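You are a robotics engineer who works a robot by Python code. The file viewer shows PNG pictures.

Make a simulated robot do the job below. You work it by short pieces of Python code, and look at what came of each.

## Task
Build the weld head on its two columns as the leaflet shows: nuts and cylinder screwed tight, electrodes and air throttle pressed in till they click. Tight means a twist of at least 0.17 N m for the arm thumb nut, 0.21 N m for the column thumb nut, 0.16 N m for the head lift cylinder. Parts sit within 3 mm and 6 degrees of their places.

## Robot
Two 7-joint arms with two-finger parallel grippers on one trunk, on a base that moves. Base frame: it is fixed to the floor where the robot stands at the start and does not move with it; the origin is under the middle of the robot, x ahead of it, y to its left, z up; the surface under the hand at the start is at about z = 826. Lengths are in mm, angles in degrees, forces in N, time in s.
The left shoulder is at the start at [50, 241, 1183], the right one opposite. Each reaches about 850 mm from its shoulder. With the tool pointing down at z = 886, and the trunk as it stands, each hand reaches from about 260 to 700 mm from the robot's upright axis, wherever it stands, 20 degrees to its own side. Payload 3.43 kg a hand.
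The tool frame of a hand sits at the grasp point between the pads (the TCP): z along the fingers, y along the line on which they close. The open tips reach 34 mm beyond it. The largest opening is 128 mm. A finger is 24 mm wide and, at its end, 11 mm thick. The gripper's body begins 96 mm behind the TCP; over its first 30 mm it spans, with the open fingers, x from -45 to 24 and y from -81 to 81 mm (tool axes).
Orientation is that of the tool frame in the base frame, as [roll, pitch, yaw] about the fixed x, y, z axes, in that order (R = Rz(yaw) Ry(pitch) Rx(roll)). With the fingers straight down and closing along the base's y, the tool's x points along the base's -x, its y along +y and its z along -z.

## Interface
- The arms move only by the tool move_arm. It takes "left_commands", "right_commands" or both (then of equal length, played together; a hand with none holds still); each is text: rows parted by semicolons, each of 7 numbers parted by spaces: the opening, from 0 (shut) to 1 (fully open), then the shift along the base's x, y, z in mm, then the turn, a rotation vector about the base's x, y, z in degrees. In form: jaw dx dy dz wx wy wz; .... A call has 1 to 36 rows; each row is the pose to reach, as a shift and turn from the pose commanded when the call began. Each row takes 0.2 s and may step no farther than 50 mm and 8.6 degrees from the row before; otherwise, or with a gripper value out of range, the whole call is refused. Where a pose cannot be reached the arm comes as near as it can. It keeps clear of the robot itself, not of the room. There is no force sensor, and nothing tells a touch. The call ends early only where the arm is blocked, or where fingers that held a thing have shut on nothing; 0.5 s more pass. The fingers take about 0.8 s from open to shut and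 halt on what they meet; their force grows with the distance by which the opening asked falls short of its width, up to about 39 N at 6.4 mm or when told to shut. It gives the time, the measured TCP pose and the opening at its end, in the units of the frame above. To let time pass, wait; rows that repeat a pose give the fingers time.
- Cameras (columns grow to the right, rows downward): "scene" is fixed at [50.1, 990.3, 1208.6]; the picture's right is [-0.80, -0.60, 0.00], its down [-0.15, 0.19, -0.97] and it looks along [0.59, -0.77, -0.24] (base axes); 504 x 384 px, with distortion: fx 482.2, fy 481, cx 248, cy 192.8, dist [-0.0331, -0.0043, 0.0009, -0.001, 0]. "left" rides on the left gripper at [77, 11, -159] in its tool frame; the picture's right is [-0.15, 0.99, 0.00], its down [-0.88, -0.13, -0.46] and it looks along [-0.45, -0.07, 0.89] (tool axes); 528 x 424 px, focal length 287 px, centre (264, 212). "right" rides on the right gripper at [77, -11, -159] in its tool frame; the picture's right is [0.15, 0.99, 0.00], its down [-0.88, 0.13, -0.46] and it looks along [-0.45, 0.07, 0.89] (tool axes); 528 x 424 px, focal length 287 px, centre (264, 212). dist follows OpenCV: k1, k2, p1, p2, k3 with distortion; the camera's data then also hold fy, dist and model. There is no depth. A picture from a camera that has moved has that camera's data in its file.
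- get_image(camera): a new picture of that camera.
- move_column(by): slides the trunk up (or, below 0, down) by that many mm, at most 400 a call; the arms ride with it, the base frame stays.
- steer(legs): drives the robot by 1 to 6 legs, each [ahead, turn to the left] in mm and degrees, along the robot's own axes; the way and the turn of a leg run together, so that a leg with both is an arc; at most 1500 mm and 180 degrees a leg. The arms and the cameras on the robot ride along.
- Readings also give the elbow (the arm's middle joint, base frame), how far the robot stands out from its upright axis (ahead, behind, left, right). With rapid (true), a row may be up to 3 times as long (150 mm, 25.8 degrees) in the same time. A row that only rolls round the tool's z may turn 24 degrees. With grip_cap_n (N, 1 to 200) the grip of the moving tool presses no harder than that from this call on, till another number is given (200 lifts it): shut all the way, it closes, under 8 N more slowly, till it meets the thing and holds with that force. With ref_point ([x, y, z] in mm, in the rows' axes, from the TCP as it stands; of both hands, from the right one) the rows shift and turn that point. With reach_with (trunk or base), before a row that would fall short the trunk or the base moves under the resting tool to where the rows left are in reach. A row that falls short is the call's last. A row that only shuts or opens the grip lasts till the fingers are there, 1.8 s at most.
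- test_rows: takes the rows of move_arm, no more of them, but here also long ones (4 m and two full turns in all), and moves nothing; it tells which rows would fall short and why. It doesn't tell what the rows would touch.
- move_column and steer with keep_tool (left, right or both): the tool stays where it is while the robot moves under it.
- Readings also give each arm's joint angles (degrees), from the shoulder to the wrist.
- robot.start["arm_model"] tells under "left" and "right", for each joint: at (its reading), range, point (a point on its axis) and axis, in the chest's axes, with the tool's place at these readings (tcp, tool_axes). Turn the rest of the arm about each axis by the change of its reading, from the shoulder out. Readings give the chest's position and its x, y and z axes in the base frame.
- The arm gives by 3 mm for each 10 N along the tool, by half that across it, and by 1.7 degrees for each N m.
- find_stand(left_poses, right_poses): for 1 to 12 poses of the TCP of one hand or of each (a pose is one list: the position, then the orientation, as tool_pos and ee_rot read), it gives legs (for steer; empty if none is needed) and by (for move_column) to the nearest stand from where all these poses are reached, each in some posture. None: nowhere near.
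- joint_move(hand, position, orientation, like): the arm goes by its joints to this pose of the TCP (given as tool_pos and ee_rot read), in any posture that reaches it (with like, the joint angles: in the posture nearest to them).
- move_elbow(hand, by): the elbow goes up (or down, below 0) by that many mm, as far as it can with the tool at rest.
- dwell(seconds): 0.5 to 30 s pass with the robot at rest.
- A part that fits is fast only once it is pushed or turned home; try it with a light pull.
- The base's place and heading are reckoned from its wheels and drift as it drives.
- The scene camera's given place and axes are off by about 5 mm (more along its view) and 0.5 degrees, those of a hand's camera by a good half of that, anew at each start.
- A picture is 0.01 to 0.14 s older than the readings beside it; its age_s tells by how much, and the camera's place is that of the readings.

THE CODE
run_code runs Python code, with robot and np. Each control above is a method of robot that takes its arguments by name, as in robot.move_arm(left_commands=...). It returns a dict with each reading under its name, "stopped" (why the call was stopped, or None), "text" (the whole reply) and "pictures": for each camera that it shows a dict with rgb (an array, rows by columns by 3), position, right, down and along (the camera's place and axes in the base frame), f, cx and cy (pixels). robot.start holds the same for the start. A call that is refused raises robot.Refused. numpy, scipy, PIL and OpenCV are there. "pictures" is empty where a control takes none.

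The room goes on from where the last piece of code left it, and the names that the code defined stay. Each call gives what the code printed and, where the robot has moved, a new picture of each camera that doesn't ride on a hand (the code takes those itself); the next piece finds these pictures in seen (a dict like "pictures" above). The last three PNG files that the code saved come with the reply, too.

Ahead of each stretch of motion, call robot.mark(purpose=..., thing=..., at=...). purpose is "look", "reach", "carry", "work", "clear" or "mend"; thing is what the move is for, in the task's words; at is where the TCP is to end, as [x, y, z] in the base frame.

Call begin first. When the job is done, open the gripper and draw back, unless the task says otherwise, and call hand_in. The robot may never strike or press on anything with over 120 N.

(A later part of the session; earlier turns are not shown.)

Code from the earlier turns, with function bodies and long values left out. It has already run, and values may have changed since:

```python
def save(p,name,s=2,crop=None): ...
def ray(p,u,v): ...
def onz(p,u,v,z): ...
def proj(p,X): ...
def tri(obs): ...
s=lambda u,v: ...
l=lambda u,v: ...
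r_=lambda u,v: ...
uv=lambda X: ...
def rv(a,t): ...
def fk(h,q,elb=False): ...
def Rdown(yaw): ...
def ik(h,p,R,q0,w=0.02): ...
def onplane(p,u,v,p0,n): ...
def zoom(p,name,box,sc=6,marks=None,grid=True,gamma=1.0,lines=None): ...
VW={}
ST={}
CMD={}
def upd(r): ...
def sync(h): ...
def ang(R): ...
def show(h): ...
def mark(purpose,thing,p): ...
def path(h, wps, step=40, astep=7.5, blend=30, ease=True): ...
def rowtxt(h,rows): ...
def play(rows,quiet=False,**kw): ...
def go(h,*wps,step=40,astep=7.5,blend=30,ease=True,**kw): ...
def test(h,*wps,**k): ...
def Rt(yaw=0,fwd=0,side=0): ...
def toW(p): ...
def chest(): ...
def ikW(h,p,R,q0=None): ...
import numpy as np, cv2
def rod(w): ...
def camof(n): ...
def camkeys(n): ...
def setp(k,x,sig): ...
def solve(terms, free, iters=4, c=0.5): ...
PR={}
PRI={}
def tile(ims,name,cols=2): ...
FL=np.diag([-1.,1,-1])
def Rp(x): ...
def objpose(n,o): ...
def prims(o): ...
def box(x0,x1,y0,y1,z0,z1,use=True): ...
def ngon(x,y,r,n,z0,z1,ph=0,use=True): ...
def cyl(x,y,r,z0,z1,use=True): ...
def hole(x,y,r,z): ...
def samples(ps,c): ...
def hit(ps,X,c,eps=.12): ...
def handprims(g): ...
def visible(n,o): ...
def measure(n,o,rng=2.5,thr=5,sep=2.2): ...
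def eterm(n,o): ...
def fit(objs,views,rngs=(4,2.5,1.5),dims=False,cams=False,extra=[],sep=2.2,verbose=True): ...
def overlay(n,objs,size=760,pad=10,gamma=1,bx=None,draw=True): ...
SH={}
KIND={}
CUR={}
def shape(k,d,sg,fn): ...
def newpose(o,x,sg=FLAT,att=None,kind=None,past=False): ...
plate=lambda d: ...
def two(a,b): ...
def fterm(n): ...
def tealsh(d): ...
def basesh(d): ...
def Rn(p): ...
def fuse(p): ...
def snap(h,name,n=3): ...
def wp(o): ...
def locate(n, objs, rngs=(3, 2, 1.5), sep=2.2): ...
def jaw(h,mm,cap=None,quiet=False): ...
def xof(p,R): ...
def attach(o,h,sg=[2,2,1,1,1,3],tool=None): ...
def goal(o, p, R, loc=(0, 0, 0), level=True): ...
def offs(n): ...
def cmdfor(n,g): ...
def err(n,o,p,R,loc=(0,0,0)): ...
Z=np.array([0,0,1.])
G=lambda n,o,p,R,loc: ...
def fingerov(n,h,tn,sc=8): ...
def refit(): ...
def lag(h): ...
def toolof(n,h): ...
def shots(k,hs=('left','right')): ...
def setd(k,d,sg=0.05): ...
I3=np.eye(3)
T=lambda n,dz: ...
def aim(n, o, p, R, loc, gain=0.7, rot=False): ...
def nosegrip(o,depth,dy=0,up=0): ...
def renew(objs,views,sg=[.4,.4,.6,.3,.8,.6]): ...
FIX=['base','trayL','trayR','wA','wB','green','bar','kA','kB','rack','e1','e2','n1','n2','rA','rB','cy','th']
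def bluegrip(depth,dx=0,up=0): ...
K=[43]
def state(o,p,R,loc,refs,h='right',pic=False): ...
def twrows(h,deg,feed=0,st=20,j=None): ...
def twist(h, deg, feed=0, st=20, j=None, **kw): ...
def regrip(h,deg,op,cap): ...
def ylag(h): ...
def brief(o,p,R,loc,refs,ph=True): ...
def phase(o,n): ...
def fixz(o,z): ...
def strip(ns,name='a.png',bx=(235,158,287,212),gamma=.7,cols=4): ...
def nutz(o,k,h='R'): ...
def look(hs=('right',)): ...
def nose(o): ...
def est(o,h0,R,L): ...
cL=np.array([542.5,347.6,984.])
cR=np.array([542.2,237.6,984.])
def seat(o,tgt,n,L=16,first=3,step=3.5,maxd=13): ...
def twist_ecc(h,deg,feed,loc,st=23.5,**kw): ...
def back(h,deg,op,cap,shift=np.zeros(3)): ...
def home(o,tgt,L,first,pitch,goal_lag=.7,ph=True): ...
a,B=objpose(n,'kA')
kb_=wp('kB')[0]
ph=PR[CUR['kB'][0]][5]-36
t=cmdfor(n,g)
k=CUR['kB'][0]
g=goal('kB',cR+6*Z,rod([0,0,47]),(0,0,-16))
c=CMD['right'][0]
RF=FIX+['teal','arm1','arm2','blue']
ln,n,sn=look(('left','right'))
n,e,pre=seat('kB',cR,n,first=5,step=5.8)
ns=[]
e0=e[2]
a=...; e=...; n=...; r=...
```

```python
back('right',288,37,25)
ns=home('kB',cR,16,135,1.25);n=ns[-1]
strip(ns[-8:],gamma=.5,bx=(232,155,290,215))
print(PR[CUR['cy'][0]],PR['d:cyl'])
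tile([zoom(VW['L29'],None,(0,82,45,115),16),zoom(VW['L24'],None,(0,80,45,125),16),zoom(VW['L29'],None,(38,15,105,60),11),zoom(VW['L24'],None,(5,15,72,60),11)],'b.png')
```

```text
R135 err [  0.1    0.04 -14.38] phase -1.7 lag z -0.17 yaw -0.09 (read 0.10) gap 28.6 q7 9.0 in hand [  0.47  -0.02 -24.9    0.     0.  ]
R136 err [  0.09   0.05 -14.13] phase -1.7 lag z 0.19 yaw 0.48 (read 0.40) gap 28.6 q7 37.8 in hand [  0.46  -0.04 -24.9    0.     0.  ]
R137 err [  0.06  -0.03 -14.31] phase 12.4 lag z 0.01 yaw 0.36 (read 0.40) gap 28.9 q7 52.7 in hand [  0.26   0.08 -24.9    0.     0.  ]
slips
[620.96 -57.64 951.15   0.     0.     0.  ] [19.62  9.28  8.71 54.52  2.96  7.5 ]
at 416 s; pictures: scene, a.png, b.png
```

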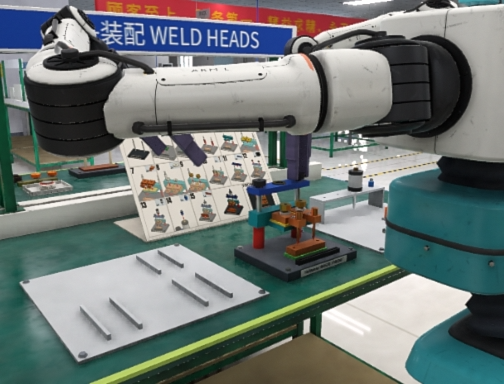

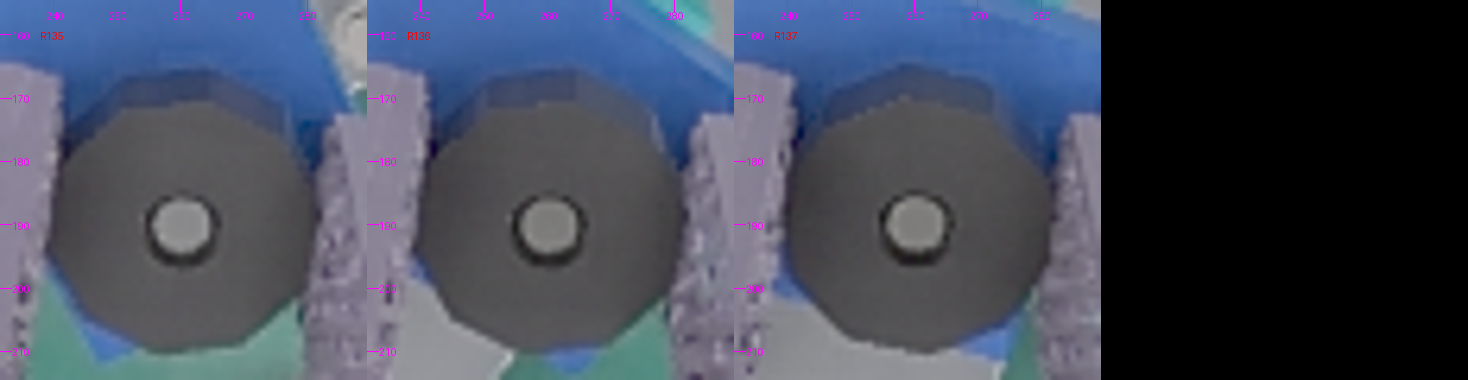

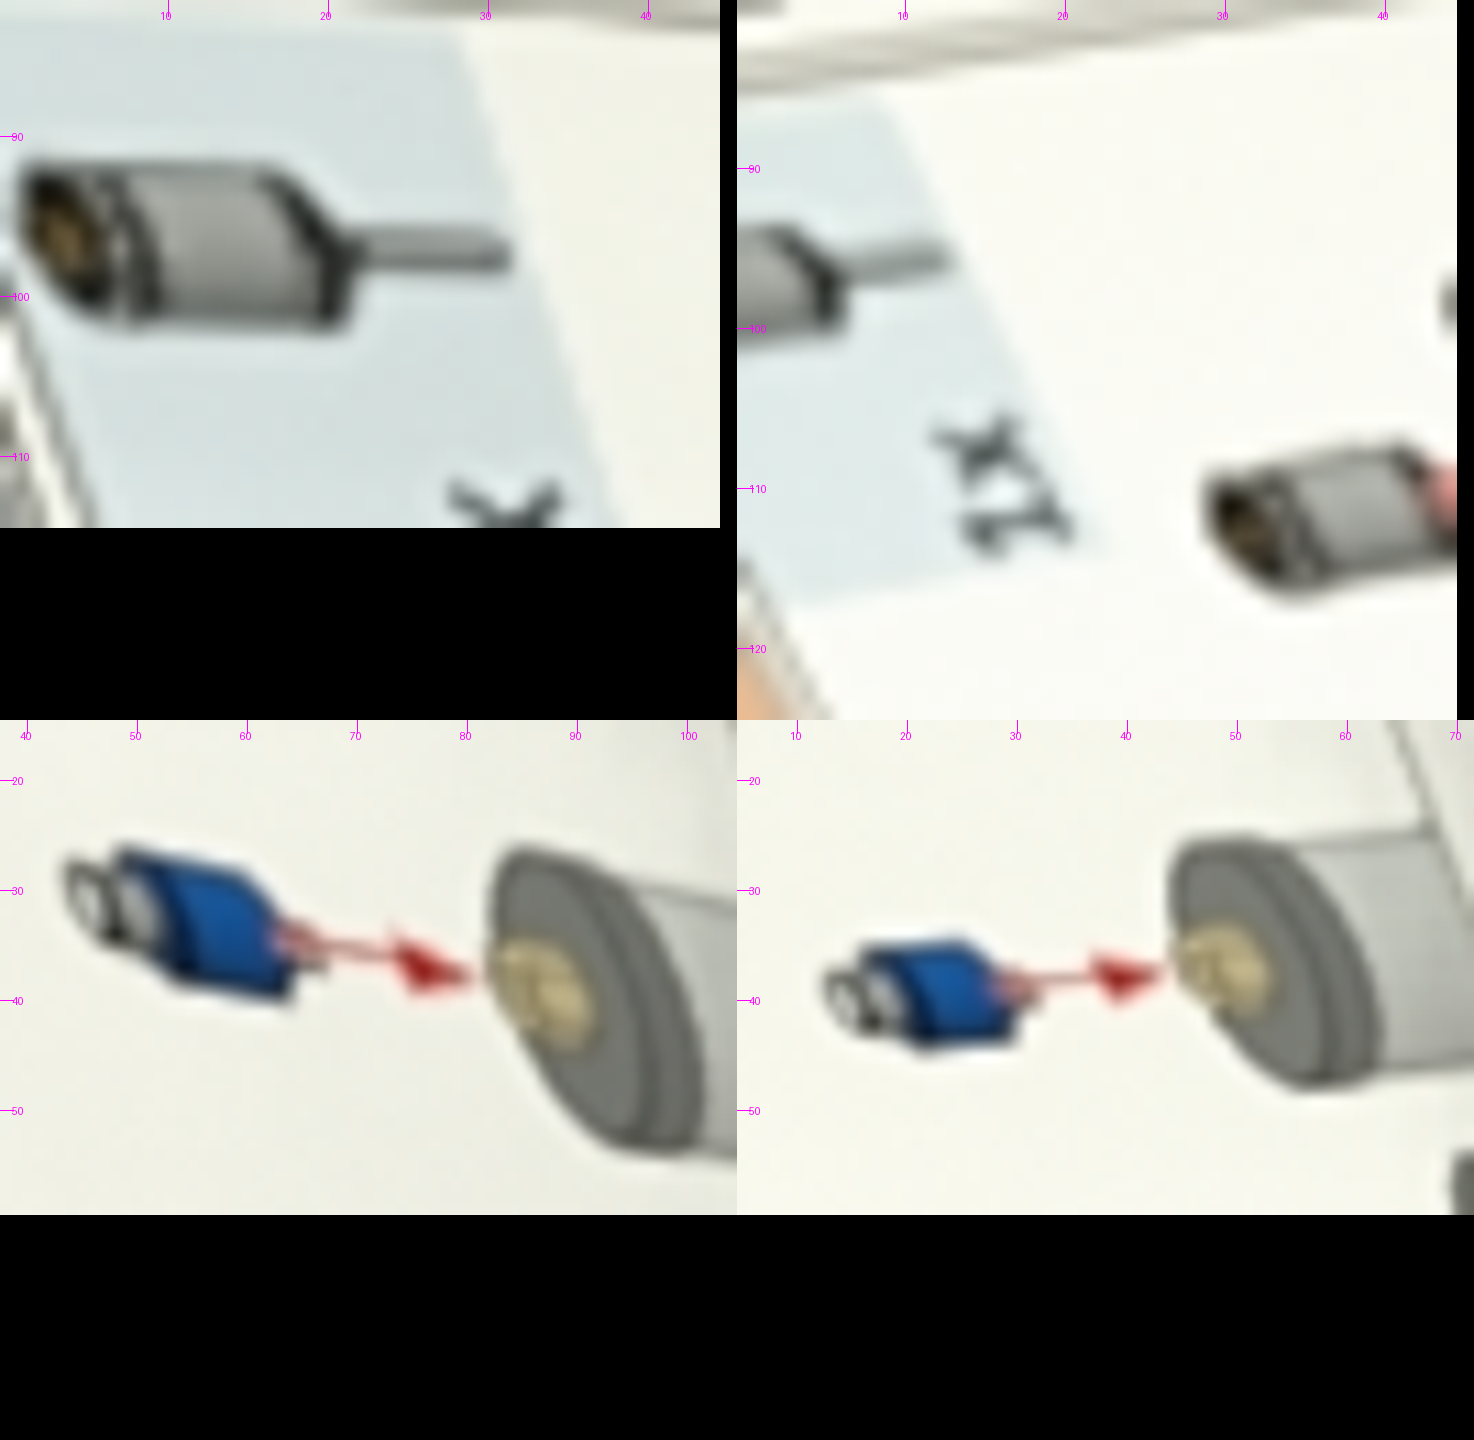

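```python
mark('work','column thumb nut',CMD['right'][0])
r=twist('right',16,0,st=8,quiet=True,grip_cap_n=37)
print(r['stopped'])
n,e,a,yl=brief('kB',cR,I3,(0,0,-16),RF)
save(VW[n],'a.png',2)
```

```text
None
R138 err [ -0.01  -0.04 -14.27] phase -8.1 lag z 0.04 yaw 0.08 (read -0.00) gap 27.1 q7 68.3 in hand [  0.79   0.1  -24.9    0.     0.  ]
at 417 s; pictures: scene, a.png
```

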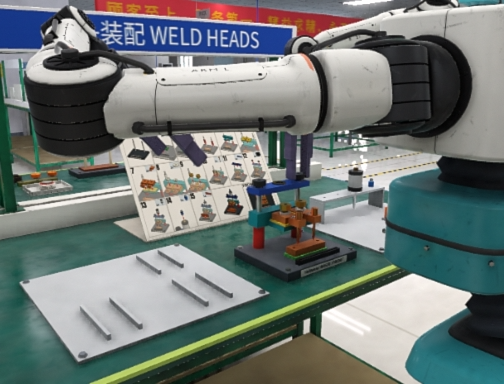

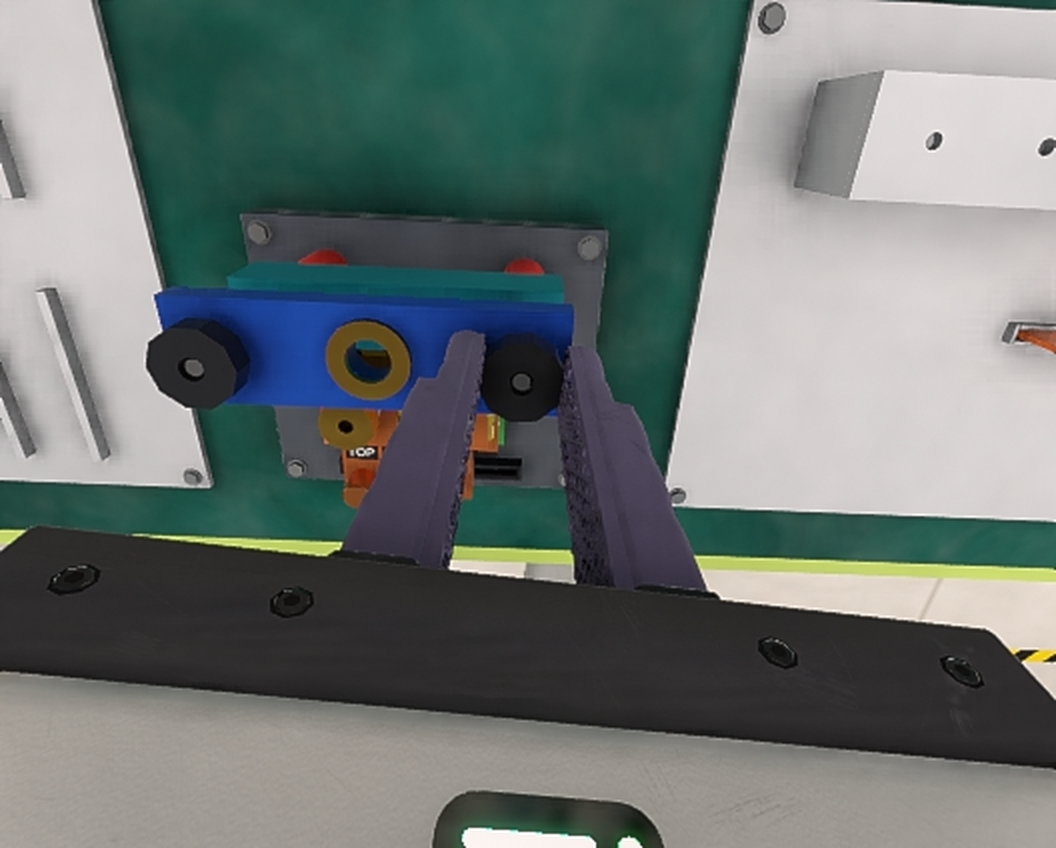

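```python
r=twist('right',14,0,st=7,quiet=True)
print(r['stopped'])
n,e,a,yl=brief('kB',cR,I3,(0,0,-16),RF)
```

```text
None
R139 err [ -0.04   0.06 -14.53] phase -2.8 lag z -0.21 yaw 1.23 (read 1.20) gap 27.1 q7 80.9 in hand [  0.5    0.04 -24.9    0.     0.  ]
at 418 s; pictures: scene
```

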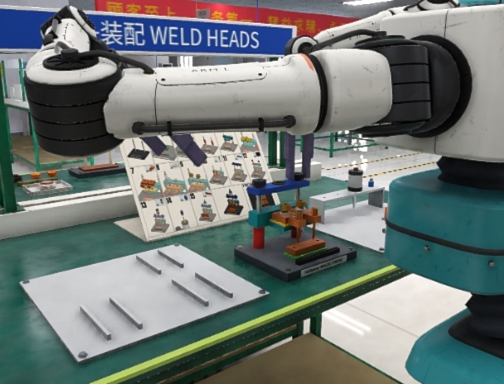

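```python
pc=wp('cy')[0]
L=[]
for n in VW:
    c=camof(n)
    X=pc-30*Z
    d=(X-c['position'])@c['along']
    if d<=0: continue
    uv=proj(c,X)
    H,W_=c['rgb'].shape[:2]
    if 10<uv[0]<W_-10 and 10<uv[1]<(280 if n[0]!='S' else H): L.append((round(float(np.linalg.norm(X-c['position']))),n,uv.round()))
L.sort(key=lambda t:t[0]);print([l for l in L if l[1][0]!='S'][:40])
print(PR['d:'+KIND['cy']],PR['d:'+KIND['th']],SH[KIND['cy']](PR['d:'+KIND['cy']]))
```

```text
[(202, 'R99', array([153., 176.])), (226, 'R92', array([ 77., 165.])), (234, 'R11', array([ 71., 229.])), (273, 'R3', array([114., 159.])), (273, 'R6', array([114., 159.])), (273, 'R8', array([115., 160.])), (273, 'R9', array([114., 160.])), (274, 'R5', array([114., 159.])), (396, 'R20', array([ 88., 244.])), (397, 'R21', array([ 87., 244.])), (397, 'R23', array([ 88., 244.])), (397, 'R24', array([ 87., 244.])), (397, 'R26', array([ 87., 244.])), (397, 'R27', array([ 88., 243.])), (397, 'R28', array([ 88., 243.])), (397, 'R29', array([ 88., 244.])), (397, 'R31', array([ 87., 244.])), (398, 'R16', array([ 88., 244.])), (398, 'R22', array([ 88., 243.])), (460, 'R0', array([ 93., 223.])), (818, 'L110', array([315., 229.])), (818, 'L111', array([315., 229.])), (818, 'L128', array([315., 229.]))]
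[19.62  9.28  8.71 54.52  2.96  7.5 ] [ 4.97  8.21  7.75 17.  ] [('cyl', array([ 0.  ,  0.  , 19.62]), np.float64(-17.989550293026433), np.float64(-9.2821308065499), True), ('cyl', array([ 0.  ,  0.  , 18.62]), np.float64(-55.09109919687961), np.float64(-17.989550293026433), False), ('cyl', array([ 0.  ,  0.  , 19.62]), np.float64(-63.79851868335615), np.float64(-55.09109919687961), 'bs'), ('hole', array([0.  , 0.  , 2.96]), 0, 0, True), ('cyl', array([0. , 0. , 7.5]), np.float64(-9.2821308065499), 0, False)]
at 418 s; pictures: none, as the robot has not moved
```

```python
def zz(n,X,half,size=700,gamma=.7):
    c=camof(n);uv=proj(c,X);return zoom(c,None,(uv[0]-half,uv[1]-half,uv[0]+half,uv[1]+half),size/(2*half),gamma=gamma)
tile([zz('R99',pc-40*Z,75),zz('R92',pc-40*Z,75),zz('R3',pc-50*Z,65),zz('R0',pc-55*Z,50)],'a.png')
pt=wp('th')[0]
tile([zz('R99',pt-10*Z,35),zz('R92',pt-10*Z,35),zz('R3',pt-15*Z,30),zz('R0',pt-15*Z,25)],'b.png')
pg=np.array([524,-115,845.])
tile([zz('R11',pg,90),zz('R14',pg,90),zz('R3',pg,90),zz('R16',pg,70)],'c.png')
```

```text
at 418 s; pictures: a.png, b.png, c.png
```

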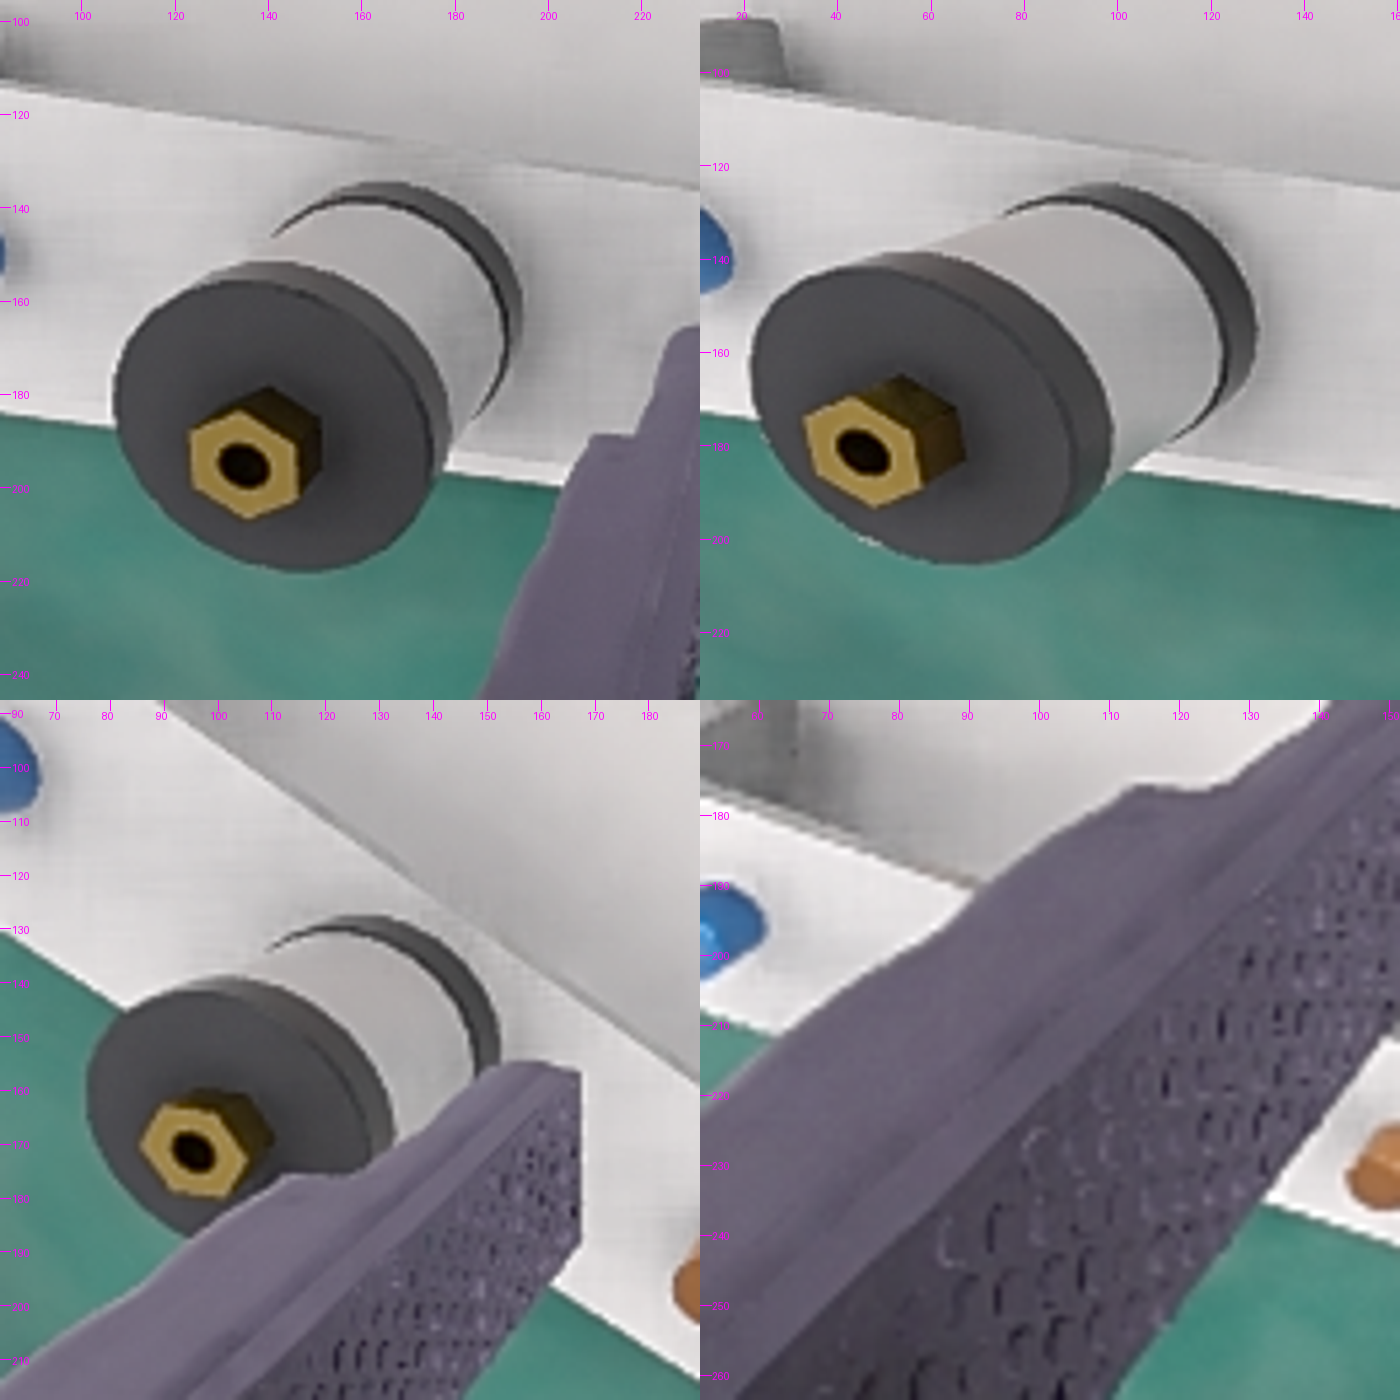

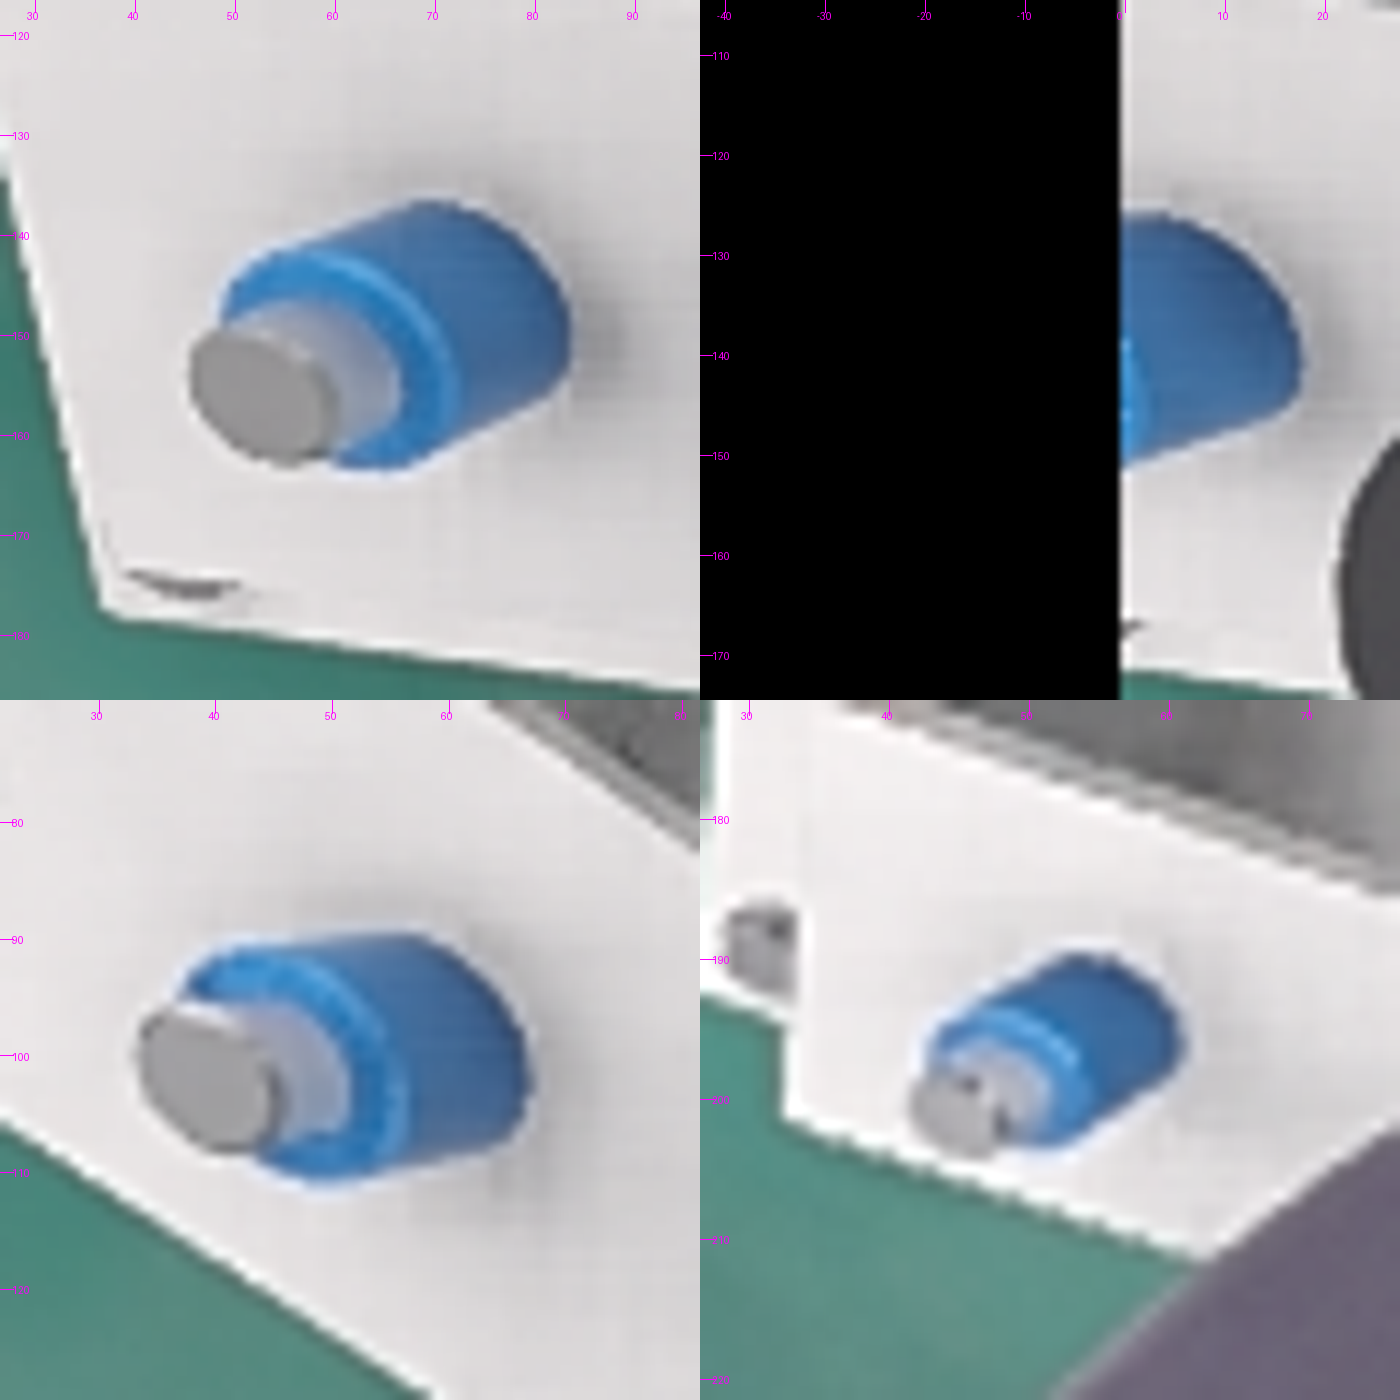

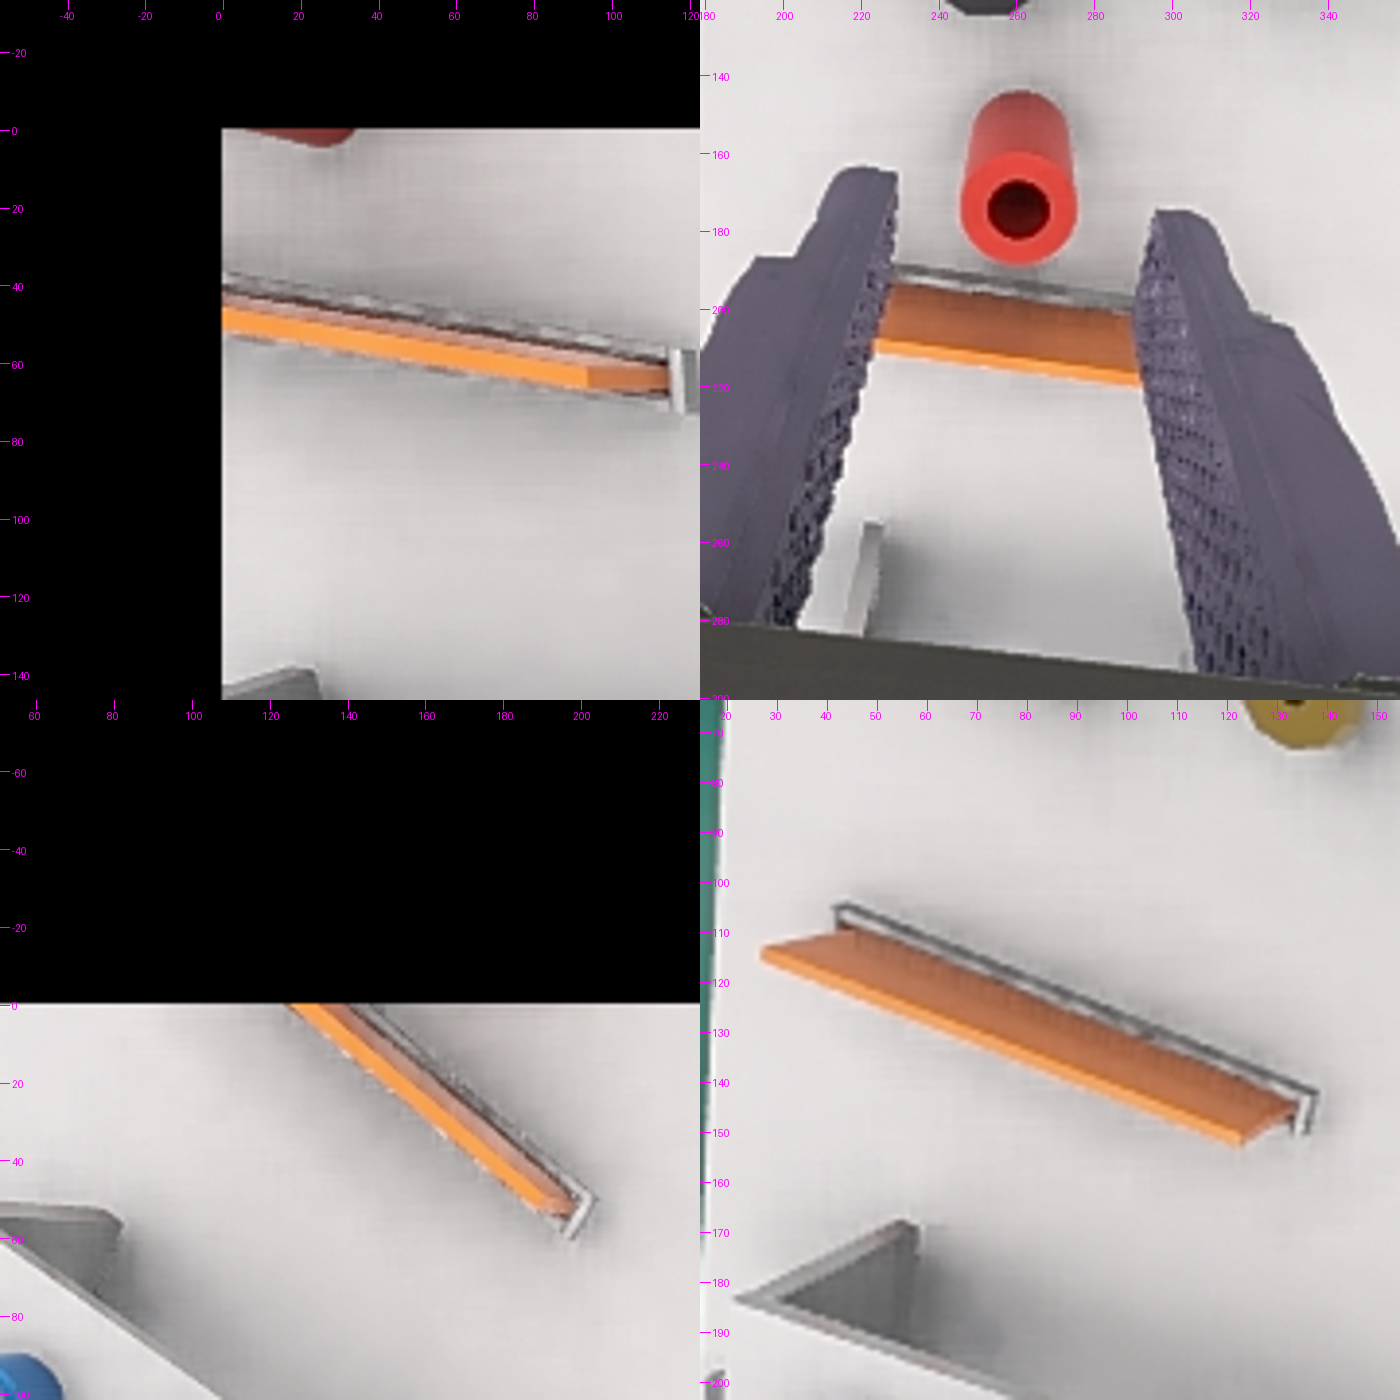

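```python
pk,Rk=objpose('R139','kB');ykB=np.degrees(np.arctan2(Rk[1,0],Rk[0,0]));print(pk,ykB)
p0=CMD['right'][0]
mark('clear','column thumb nut',[p0[0],p0[1],1050])
jaw('right',40,quiet=True)
newpose('kB',[pk[0],pk[1],986.0,0,0,ykB],[.5,.5,1,0,0,20])
pc=wp('cy')[0]
mark('reach','head lift cylinder',[pc[0],pc[1],940])
go('right',([p0[0],p0[1],1055],None,44),([585,80,1050],Rt(-135),56),([pc[0],pc[1],1030],Rt(-75),56),([pc[0],pc[1],992],Rt(-75),56),step=45,astep=7.8,blend=25)
n,sn=look();locate(n,FIX)
save(VW[n],'a.png',2)
```

```text
[542.16 237.63 985.47] 158.45387634015904
right t 422.9 pos [621.76 -57.35 991.5 ] ang [-74.9    0.12   0.07] gap 55.9 meas-cmd [ 0.81  0.29 -0.5 ] [0.07 0.12 0.1 ] q [ 106.   45. -110.   71.  -77.   86.  -81.] chest z 1188.7 stop None
R140 view corr [-0.3   0.13  0.26 -0.07 -0.01 -0.02] sd [0.1  0.12 0.23 0.05 0.04 0.04] [(20, 0.28), (22, 0.32), (66, 0.21), (50, 0.26)]
   true-cmd [-0.18  0.74 -0.24] [-0.02  0.12  0.07] read-true [ 0.98 -0.46 -0.26] pic-true [-0.37  0.19 -0.26]
at 423 s; pictures: scene, a.png
```

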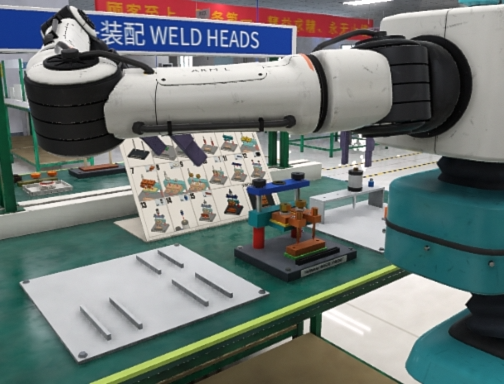

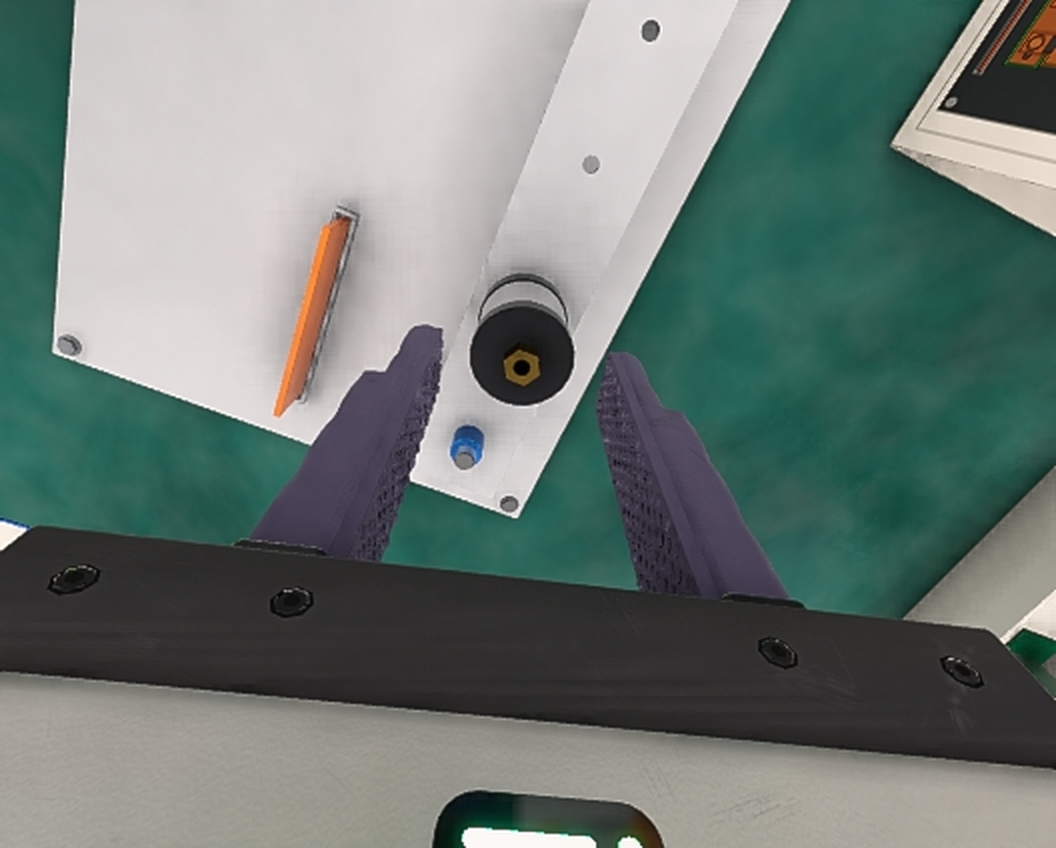

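```python
print(PR[CUR['cy'][0]],PRI[CUR['cy'][0]],PRI['d:'+KIND['cy']])
fit('cy',['R140','R99','R92','R3'],(2,1.5),dims=True)
fit('th',['R140','R99','R3','R0'],(2,1.5),dims=True)
tile([overlay('R140',['cy'],600,gamma=.6),overlay('R140',['th'],600),overlay('R99',['cy'],600,gamma=.6),overlay('R99',['th'],600)],'a.png')
print(wp('cy'),toolof(n,'right'))
```

```text
[620.96 -57.64 951.15   0.     0.     0.  ] (array([622.26, -58.27, 949.  ,   0.  ,   0.  ,   0.  ]), array([10., 10.,  5.,  0.,  0.,  0.])) (array([19.5,  8. ,  8. , 56. ,  3. ,  7.5]), array([1., 2., 2., 3., 1., 1.]))
R140/cy:66,0.25 R99/cy:67,0.14 R92/cy:70,0.17 R3/cy:40,0.13
  d:cyl [19.74  9.84  8.56 54.46  3.04  7.5 ] sd [0.04 0.14 0.22 0.3  0.04 1.  ]
  o:cy_22 [620.94 -57.57 951.68   0.     0.     0.  ] sd [0.07 0.08 0.16 0.   0.   0.  ]
R140/th:50,0.27 R99/th:57,0.12 R3/th:55,0.16 R0/th:26,0.18
  d:thr [ 4.91  8.25  7.78 17.  ] sd [0.05 0.2  0.05 2.  ]
  o:th_23 [ 620.77 -127.62  909.54    0.      0.      0.  ] sd [0.1  0.15 0.25 0.   0.   0.  ]
(array([620.94, -57.57, 951.68]), array([[1., 0., 0.],
       [0., 1., 0.],
       [0., 0., 1.]])) (array([620.78, -56.89, 991.76]), array([[ 0.26,  0.97,  0.  ],
       [-0.97,  0.26,  0.  ],
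       [-0.  , -0.  ,  1.  ]]))
at 423 s; pictures: a.png
```

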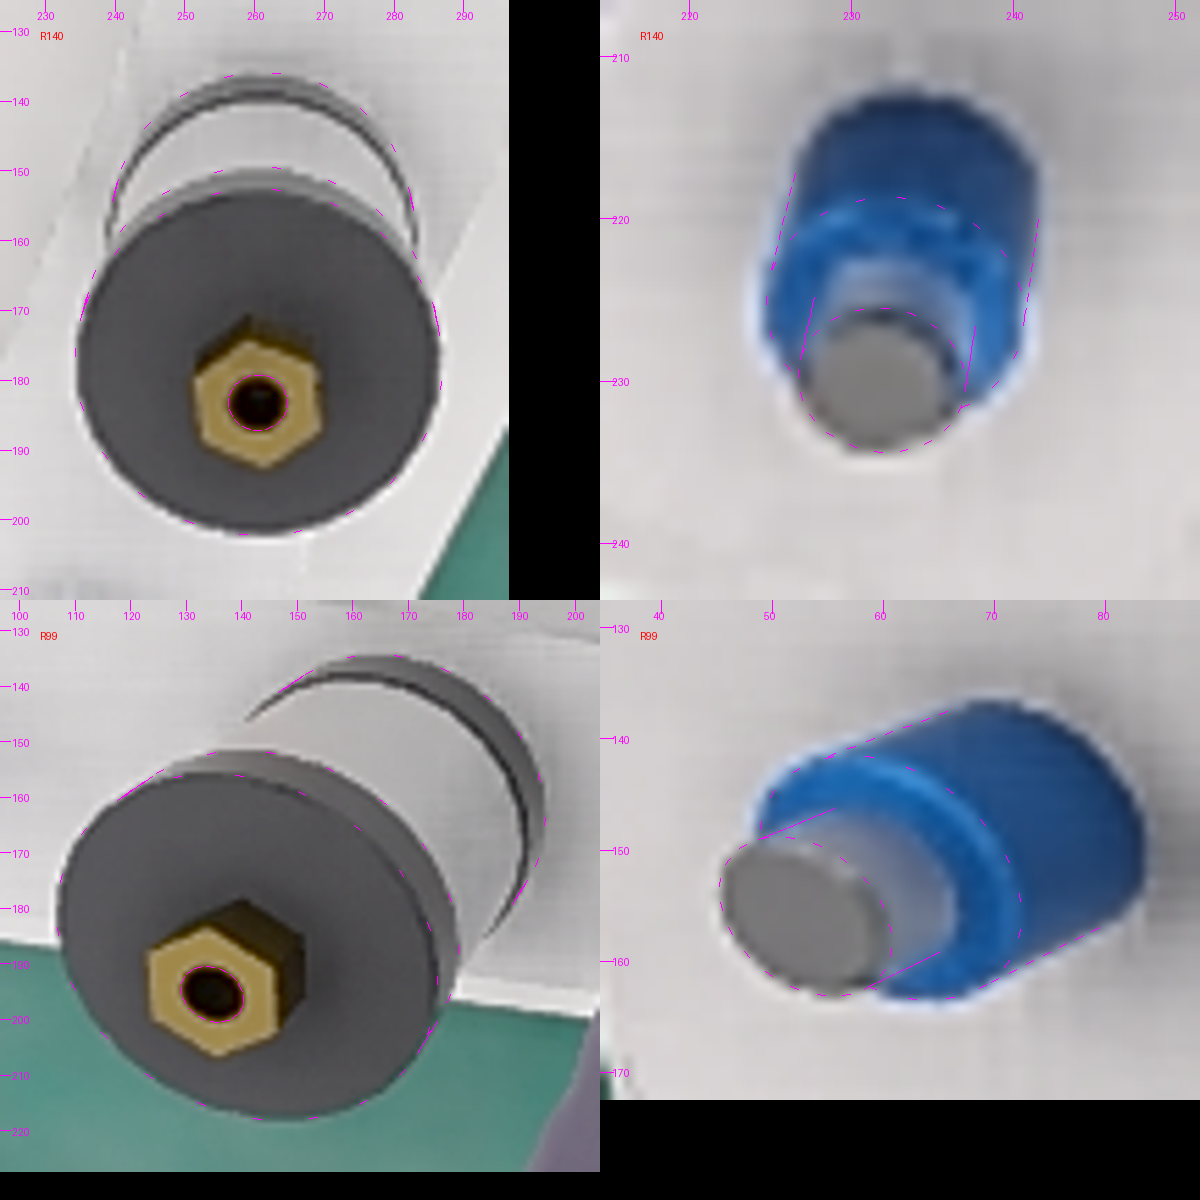

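```python
pc=wp('cy')[0]
d,D=offs(n)
go('right',(np.array([pc[0],pc[1],940.3])-d*[.7,.7,1],None,50),step=25)
n,sn=look();locate(n,FIX);print(toolof(n,'right')[0]-pc)
```

```text
right t 424.1 pos [621.87 -58.56 939.7 ] ang [-74.9    0.36  -0.2 ] gap 49.9 meas-cmd [ 0.8  -0.47 -0.84] [-0.2   0.36  0.1 ] q [ 100.   45. -110.   71.  -79.   80.  -81.] chest z 1188.7 stop None
R141 view corr [-0.36  0.66  0.    0.02 -0.09 -0.01] sd [0.06 0.11 0.21 0.05 0.05 0.04] [(13, 0.49), (11, 0.38), (73, 0.16), (51, 0.2)]
   true-cmd [-0.13  0.4  -0.36] [-0.13  0.26  0.07] read-true [ 0.93 -0.87 -0.48] pic-true [-0.21 -0.46  0.47]
[ -0.01  -0.13 -11.51]
at 424 s; pictures: scene
```

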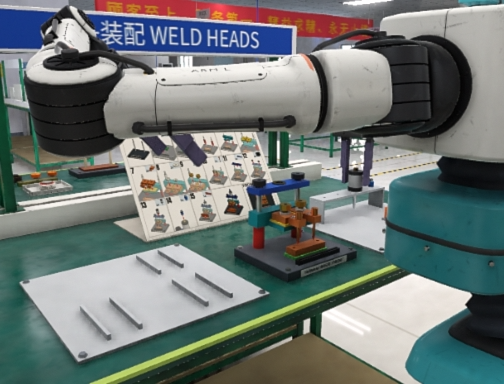

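```python
jaw('right',0,25)
n,sn=look();
FIX=[o for o in FIX if o!='cy'];RF=[o for o in RF if o!='cy']
locate(n,FIX)
attach('cy','right',[1,1,.5,1,1.5,0],tool=toolof(n,'right'))
for m in (n,sn): VW[m]['state']['cy']=CUR['cy']
fit('cy',[n],(2,1.5))
for j in robot.start['arm_model']['right']['joints'] if 'joints' in robot.start['arm_model']['right'] else []: print(j)
pb=wp('blue');print(pb, PR['d:'+KIND['blue']])
p0=CMD['right'][0]
wps=[(p0+80*Z,None),([590,100,1105],Rt(-15)),([543,292.3,1108],Rt(48)),([543,292.3,1090],Rt(48))]
test('right',*wps)
q=None
for w in wps:
    r_=ikW('right',w[0],w[1] if w[1] is not None else CMD['right'][1],q);print(r_);q=r_[0]
```

```text
right t 425.1 pos [621.38 -57.86 939.7 ] ang [-74.9    0.36  -0.2 ] gap 38.8 meas-cmd [ 0.31  0.23 -0.84] [-0.2   0.36  0.1 ] q [ 100.   45. -110.   71.  -79.   81.  -81.] chest z 1188.7 stop None
R142 view corr [ 0.32 -0.06  0.39  0.01 -0.05 -0.02] sd [0.1  0.24 0.3  0.06 0.06 0.04] [(12, 0.61), (11, 0.4), (43, 0.11)]
   true-cmd [0.01 0.27 0.28] [-0.1  0.3  0.1] read-true [ 0.3  -0.04 -1.12] pic-true [-0.93  0.15  0.33]
cy in hand [-0.28 -0.13 10.86  0.1  -0.3  74.9 ]
R142/cy:50,0.12
  o:cy_159 [-0.07 -0.02 10.73  0.09 -0.37 74.9 ] sd [0.19 0.09 0.36 0.18 0.17 0.  ]
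(array([543.12, 292.29, 970.11]), array([[ 1.,  0., -0.],
       [-0.,  1., -0.],
       [ 0.,  0.,  1.]])) [ 39.94 143.97  11.97  55.01   4.58  15.02   8.15   2.96]
every row is in reach
(array([ 108.,   45., -108.,   71.,  -76.,   89.,  -82.]), 0.0)
(array([ 113.,   32.,  -99.,   77.,  -72.,   98., -120.]), 0.0)
(array([ 110.,    7.,  -91.,   72.,  -71.,   98., -162.]), 0.0)
(array([ 109.,    8.,  -92.,   74.,  -72.,   96., -161.]), 0.0)
at 425 s; pictures: scene
```

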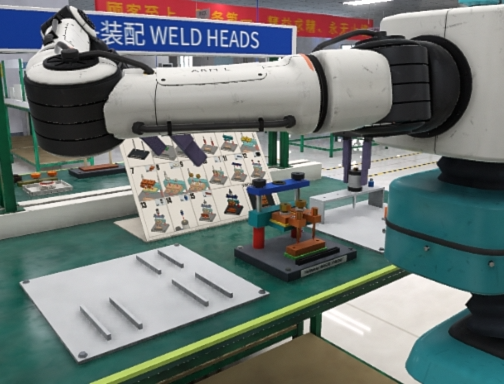

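```python
bush=np.array([543.1,292.3,973.1])
mark('carry','head lift cylinder',[543.1,292.3,1026])
rows=path('right',[(p0+95*Z,None),([590,90,1108],Rt(-18)),([543.1,292.3,1108],Rt(48)),([543.1,292.3,1096],Rt(48))],step=40,astep=7.8,blend=22)
r=play({'right':rows})
ln,n,sn=look(('left','right'))
locate(n,RF)
save(VW[n],'a.png',2);save(VW[ln],'b.png',2)
```

```text
right t 429.8 pos [ 543.66  290.99 1097.8 ] ang [48.2  -0.14  0.01] gap 38.8 meas-cmd [ 0.56 -1.31  1.8 ] [ 0.01 -0.14  0.2 ] q [ 110.    7.  -92.   74.  -72.   96. -161.] chest z 1188.9 stop None
R143 view corr [-0.4   0.31 -0.37 -0.    0.04  0.01] sd [0.15 0.14 0.19 0.04 0.04 0.03] [(70, 0.23), (16, 0.07), (8, 0.18), (28, 0.21), (25, 0.28), (9, 0.1), (3, 0.74), (24, 0.47), (66, 0.29), (86, 0.28), (38, 0.29)]
   true-cmd [ 0.06 -0.06  0.7 ] [ 0.1  -0.17  0.14] read-true [ 0.5  -1.25  1.1 ] pic-true [ 0.31  0.62 -0.36]
at 430 s; pictures: scene, a.png, b.png
```

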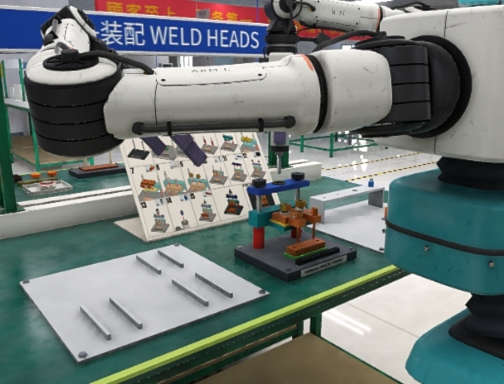

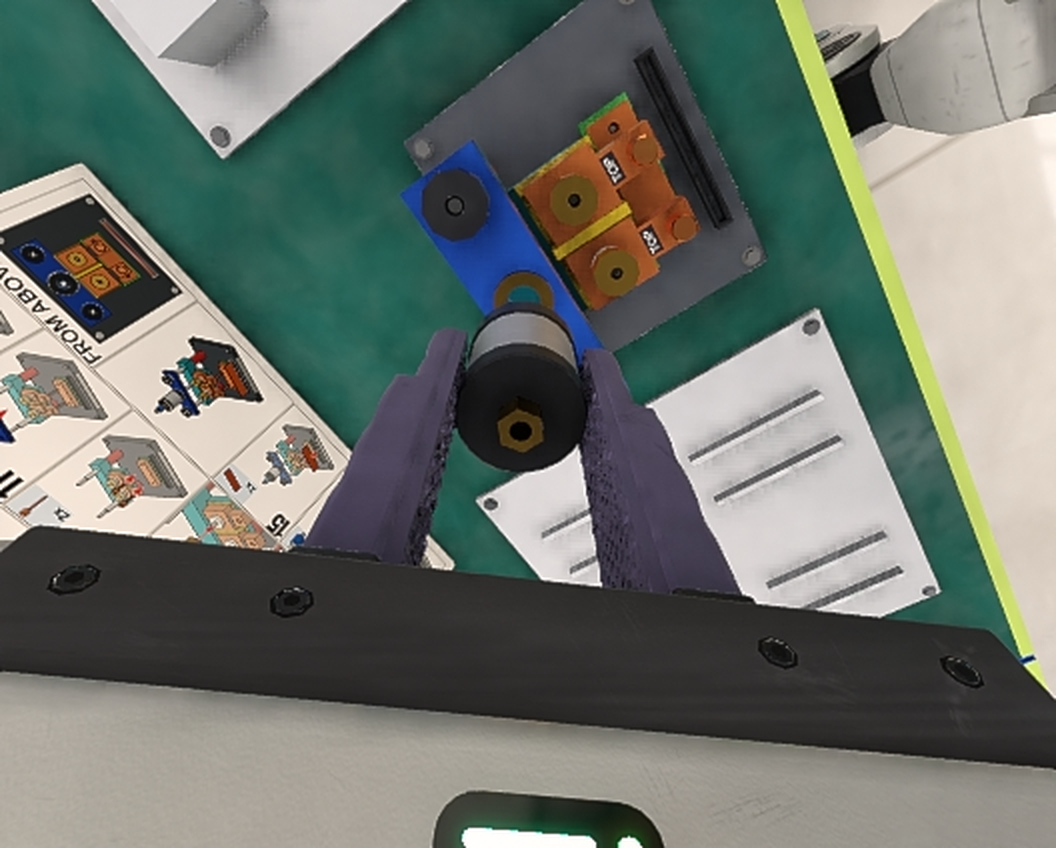

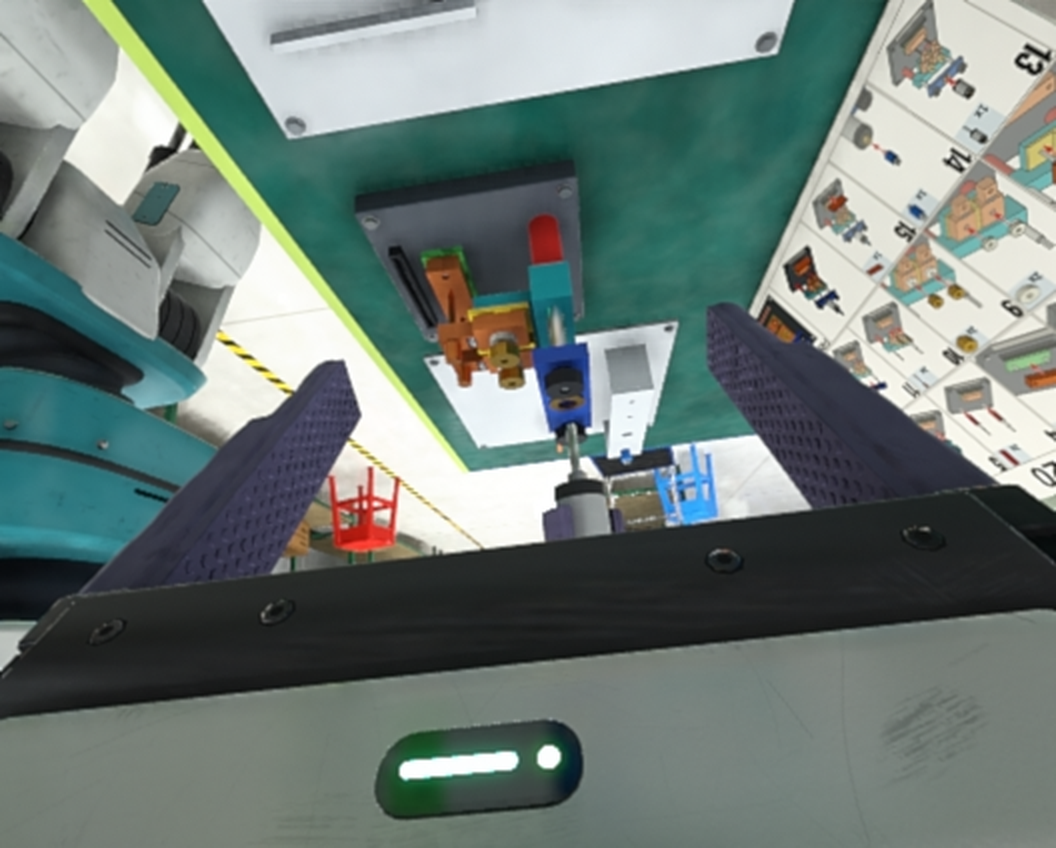

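```python
locate(ln,RF)
renew(['cy'],[n,sn,ln],[1,.5,.5,1,1.5,0])
fit('cy',[n,sn,ln],(2,1.5))
e=err(n,'cy',bush,Rt(0)@FL,(0,0,-118));e=err(n,'cy',bush,I3,(0,0,-75))
a,B=objpose(n,'cy');print('axis',B[:,2])
def zm(n,X,half,marks,size=800,gamma=.8):
    c=camof(n);uv=proj(c,X);return zoom(c,None,(uv[0]-half,uv[1]-half,uv[0]+half,uv[1]+half),size/(2*half),gamma=gamma,marks=[proj(c,m) for m in marks])
ms=[a+B@[0,0,-z] for z in (64.3,74.3,84.3,118)]+[bush]
tile([zm(sn,bush+40*Z,32,ms),zm(ln,bush+40*Z,36,ms)],'a.png')
```

```text
L143 view corr [ 0.41  0.89 -0.79  0.05  0.    0.05] sd [0.2  0.22 0.23 0.03 0.04 0.03] [(96, 0.61), (12, 0.22), (30, 0.16), (24, 0.24), (59, 0.32), (37, 0.37), (21, 0.3), (14, 0.12), (55, 0.37), (44, 0.47), (75, 0.32), (70, 0.49)]
   true-cmd [0.24 0.66 0.03] [ 0.27 -0.06 -0.17] read-true [-1.07 -1.14  1.07] pic-true [ 0.26 -0.63  0.51]
L143/cy:9,0.41
  o:cy_160 [ 0.26  0.03 10.66 -0.01 -0.6  74.9 ] sd [0.73 0.48 0.49 0.98 1.46 0.  ]
   cy minus target [ -542.5   -291.08 -1080.43] [ 0.38 -0.52 74.9 ]
   cy minus target [ -542.62  -291.51 -1037.43] [ 0.38 -0.52 74.9 ]
axis [-0.   -0.01  1.  ]
at 430 s; pictures: a.png
```

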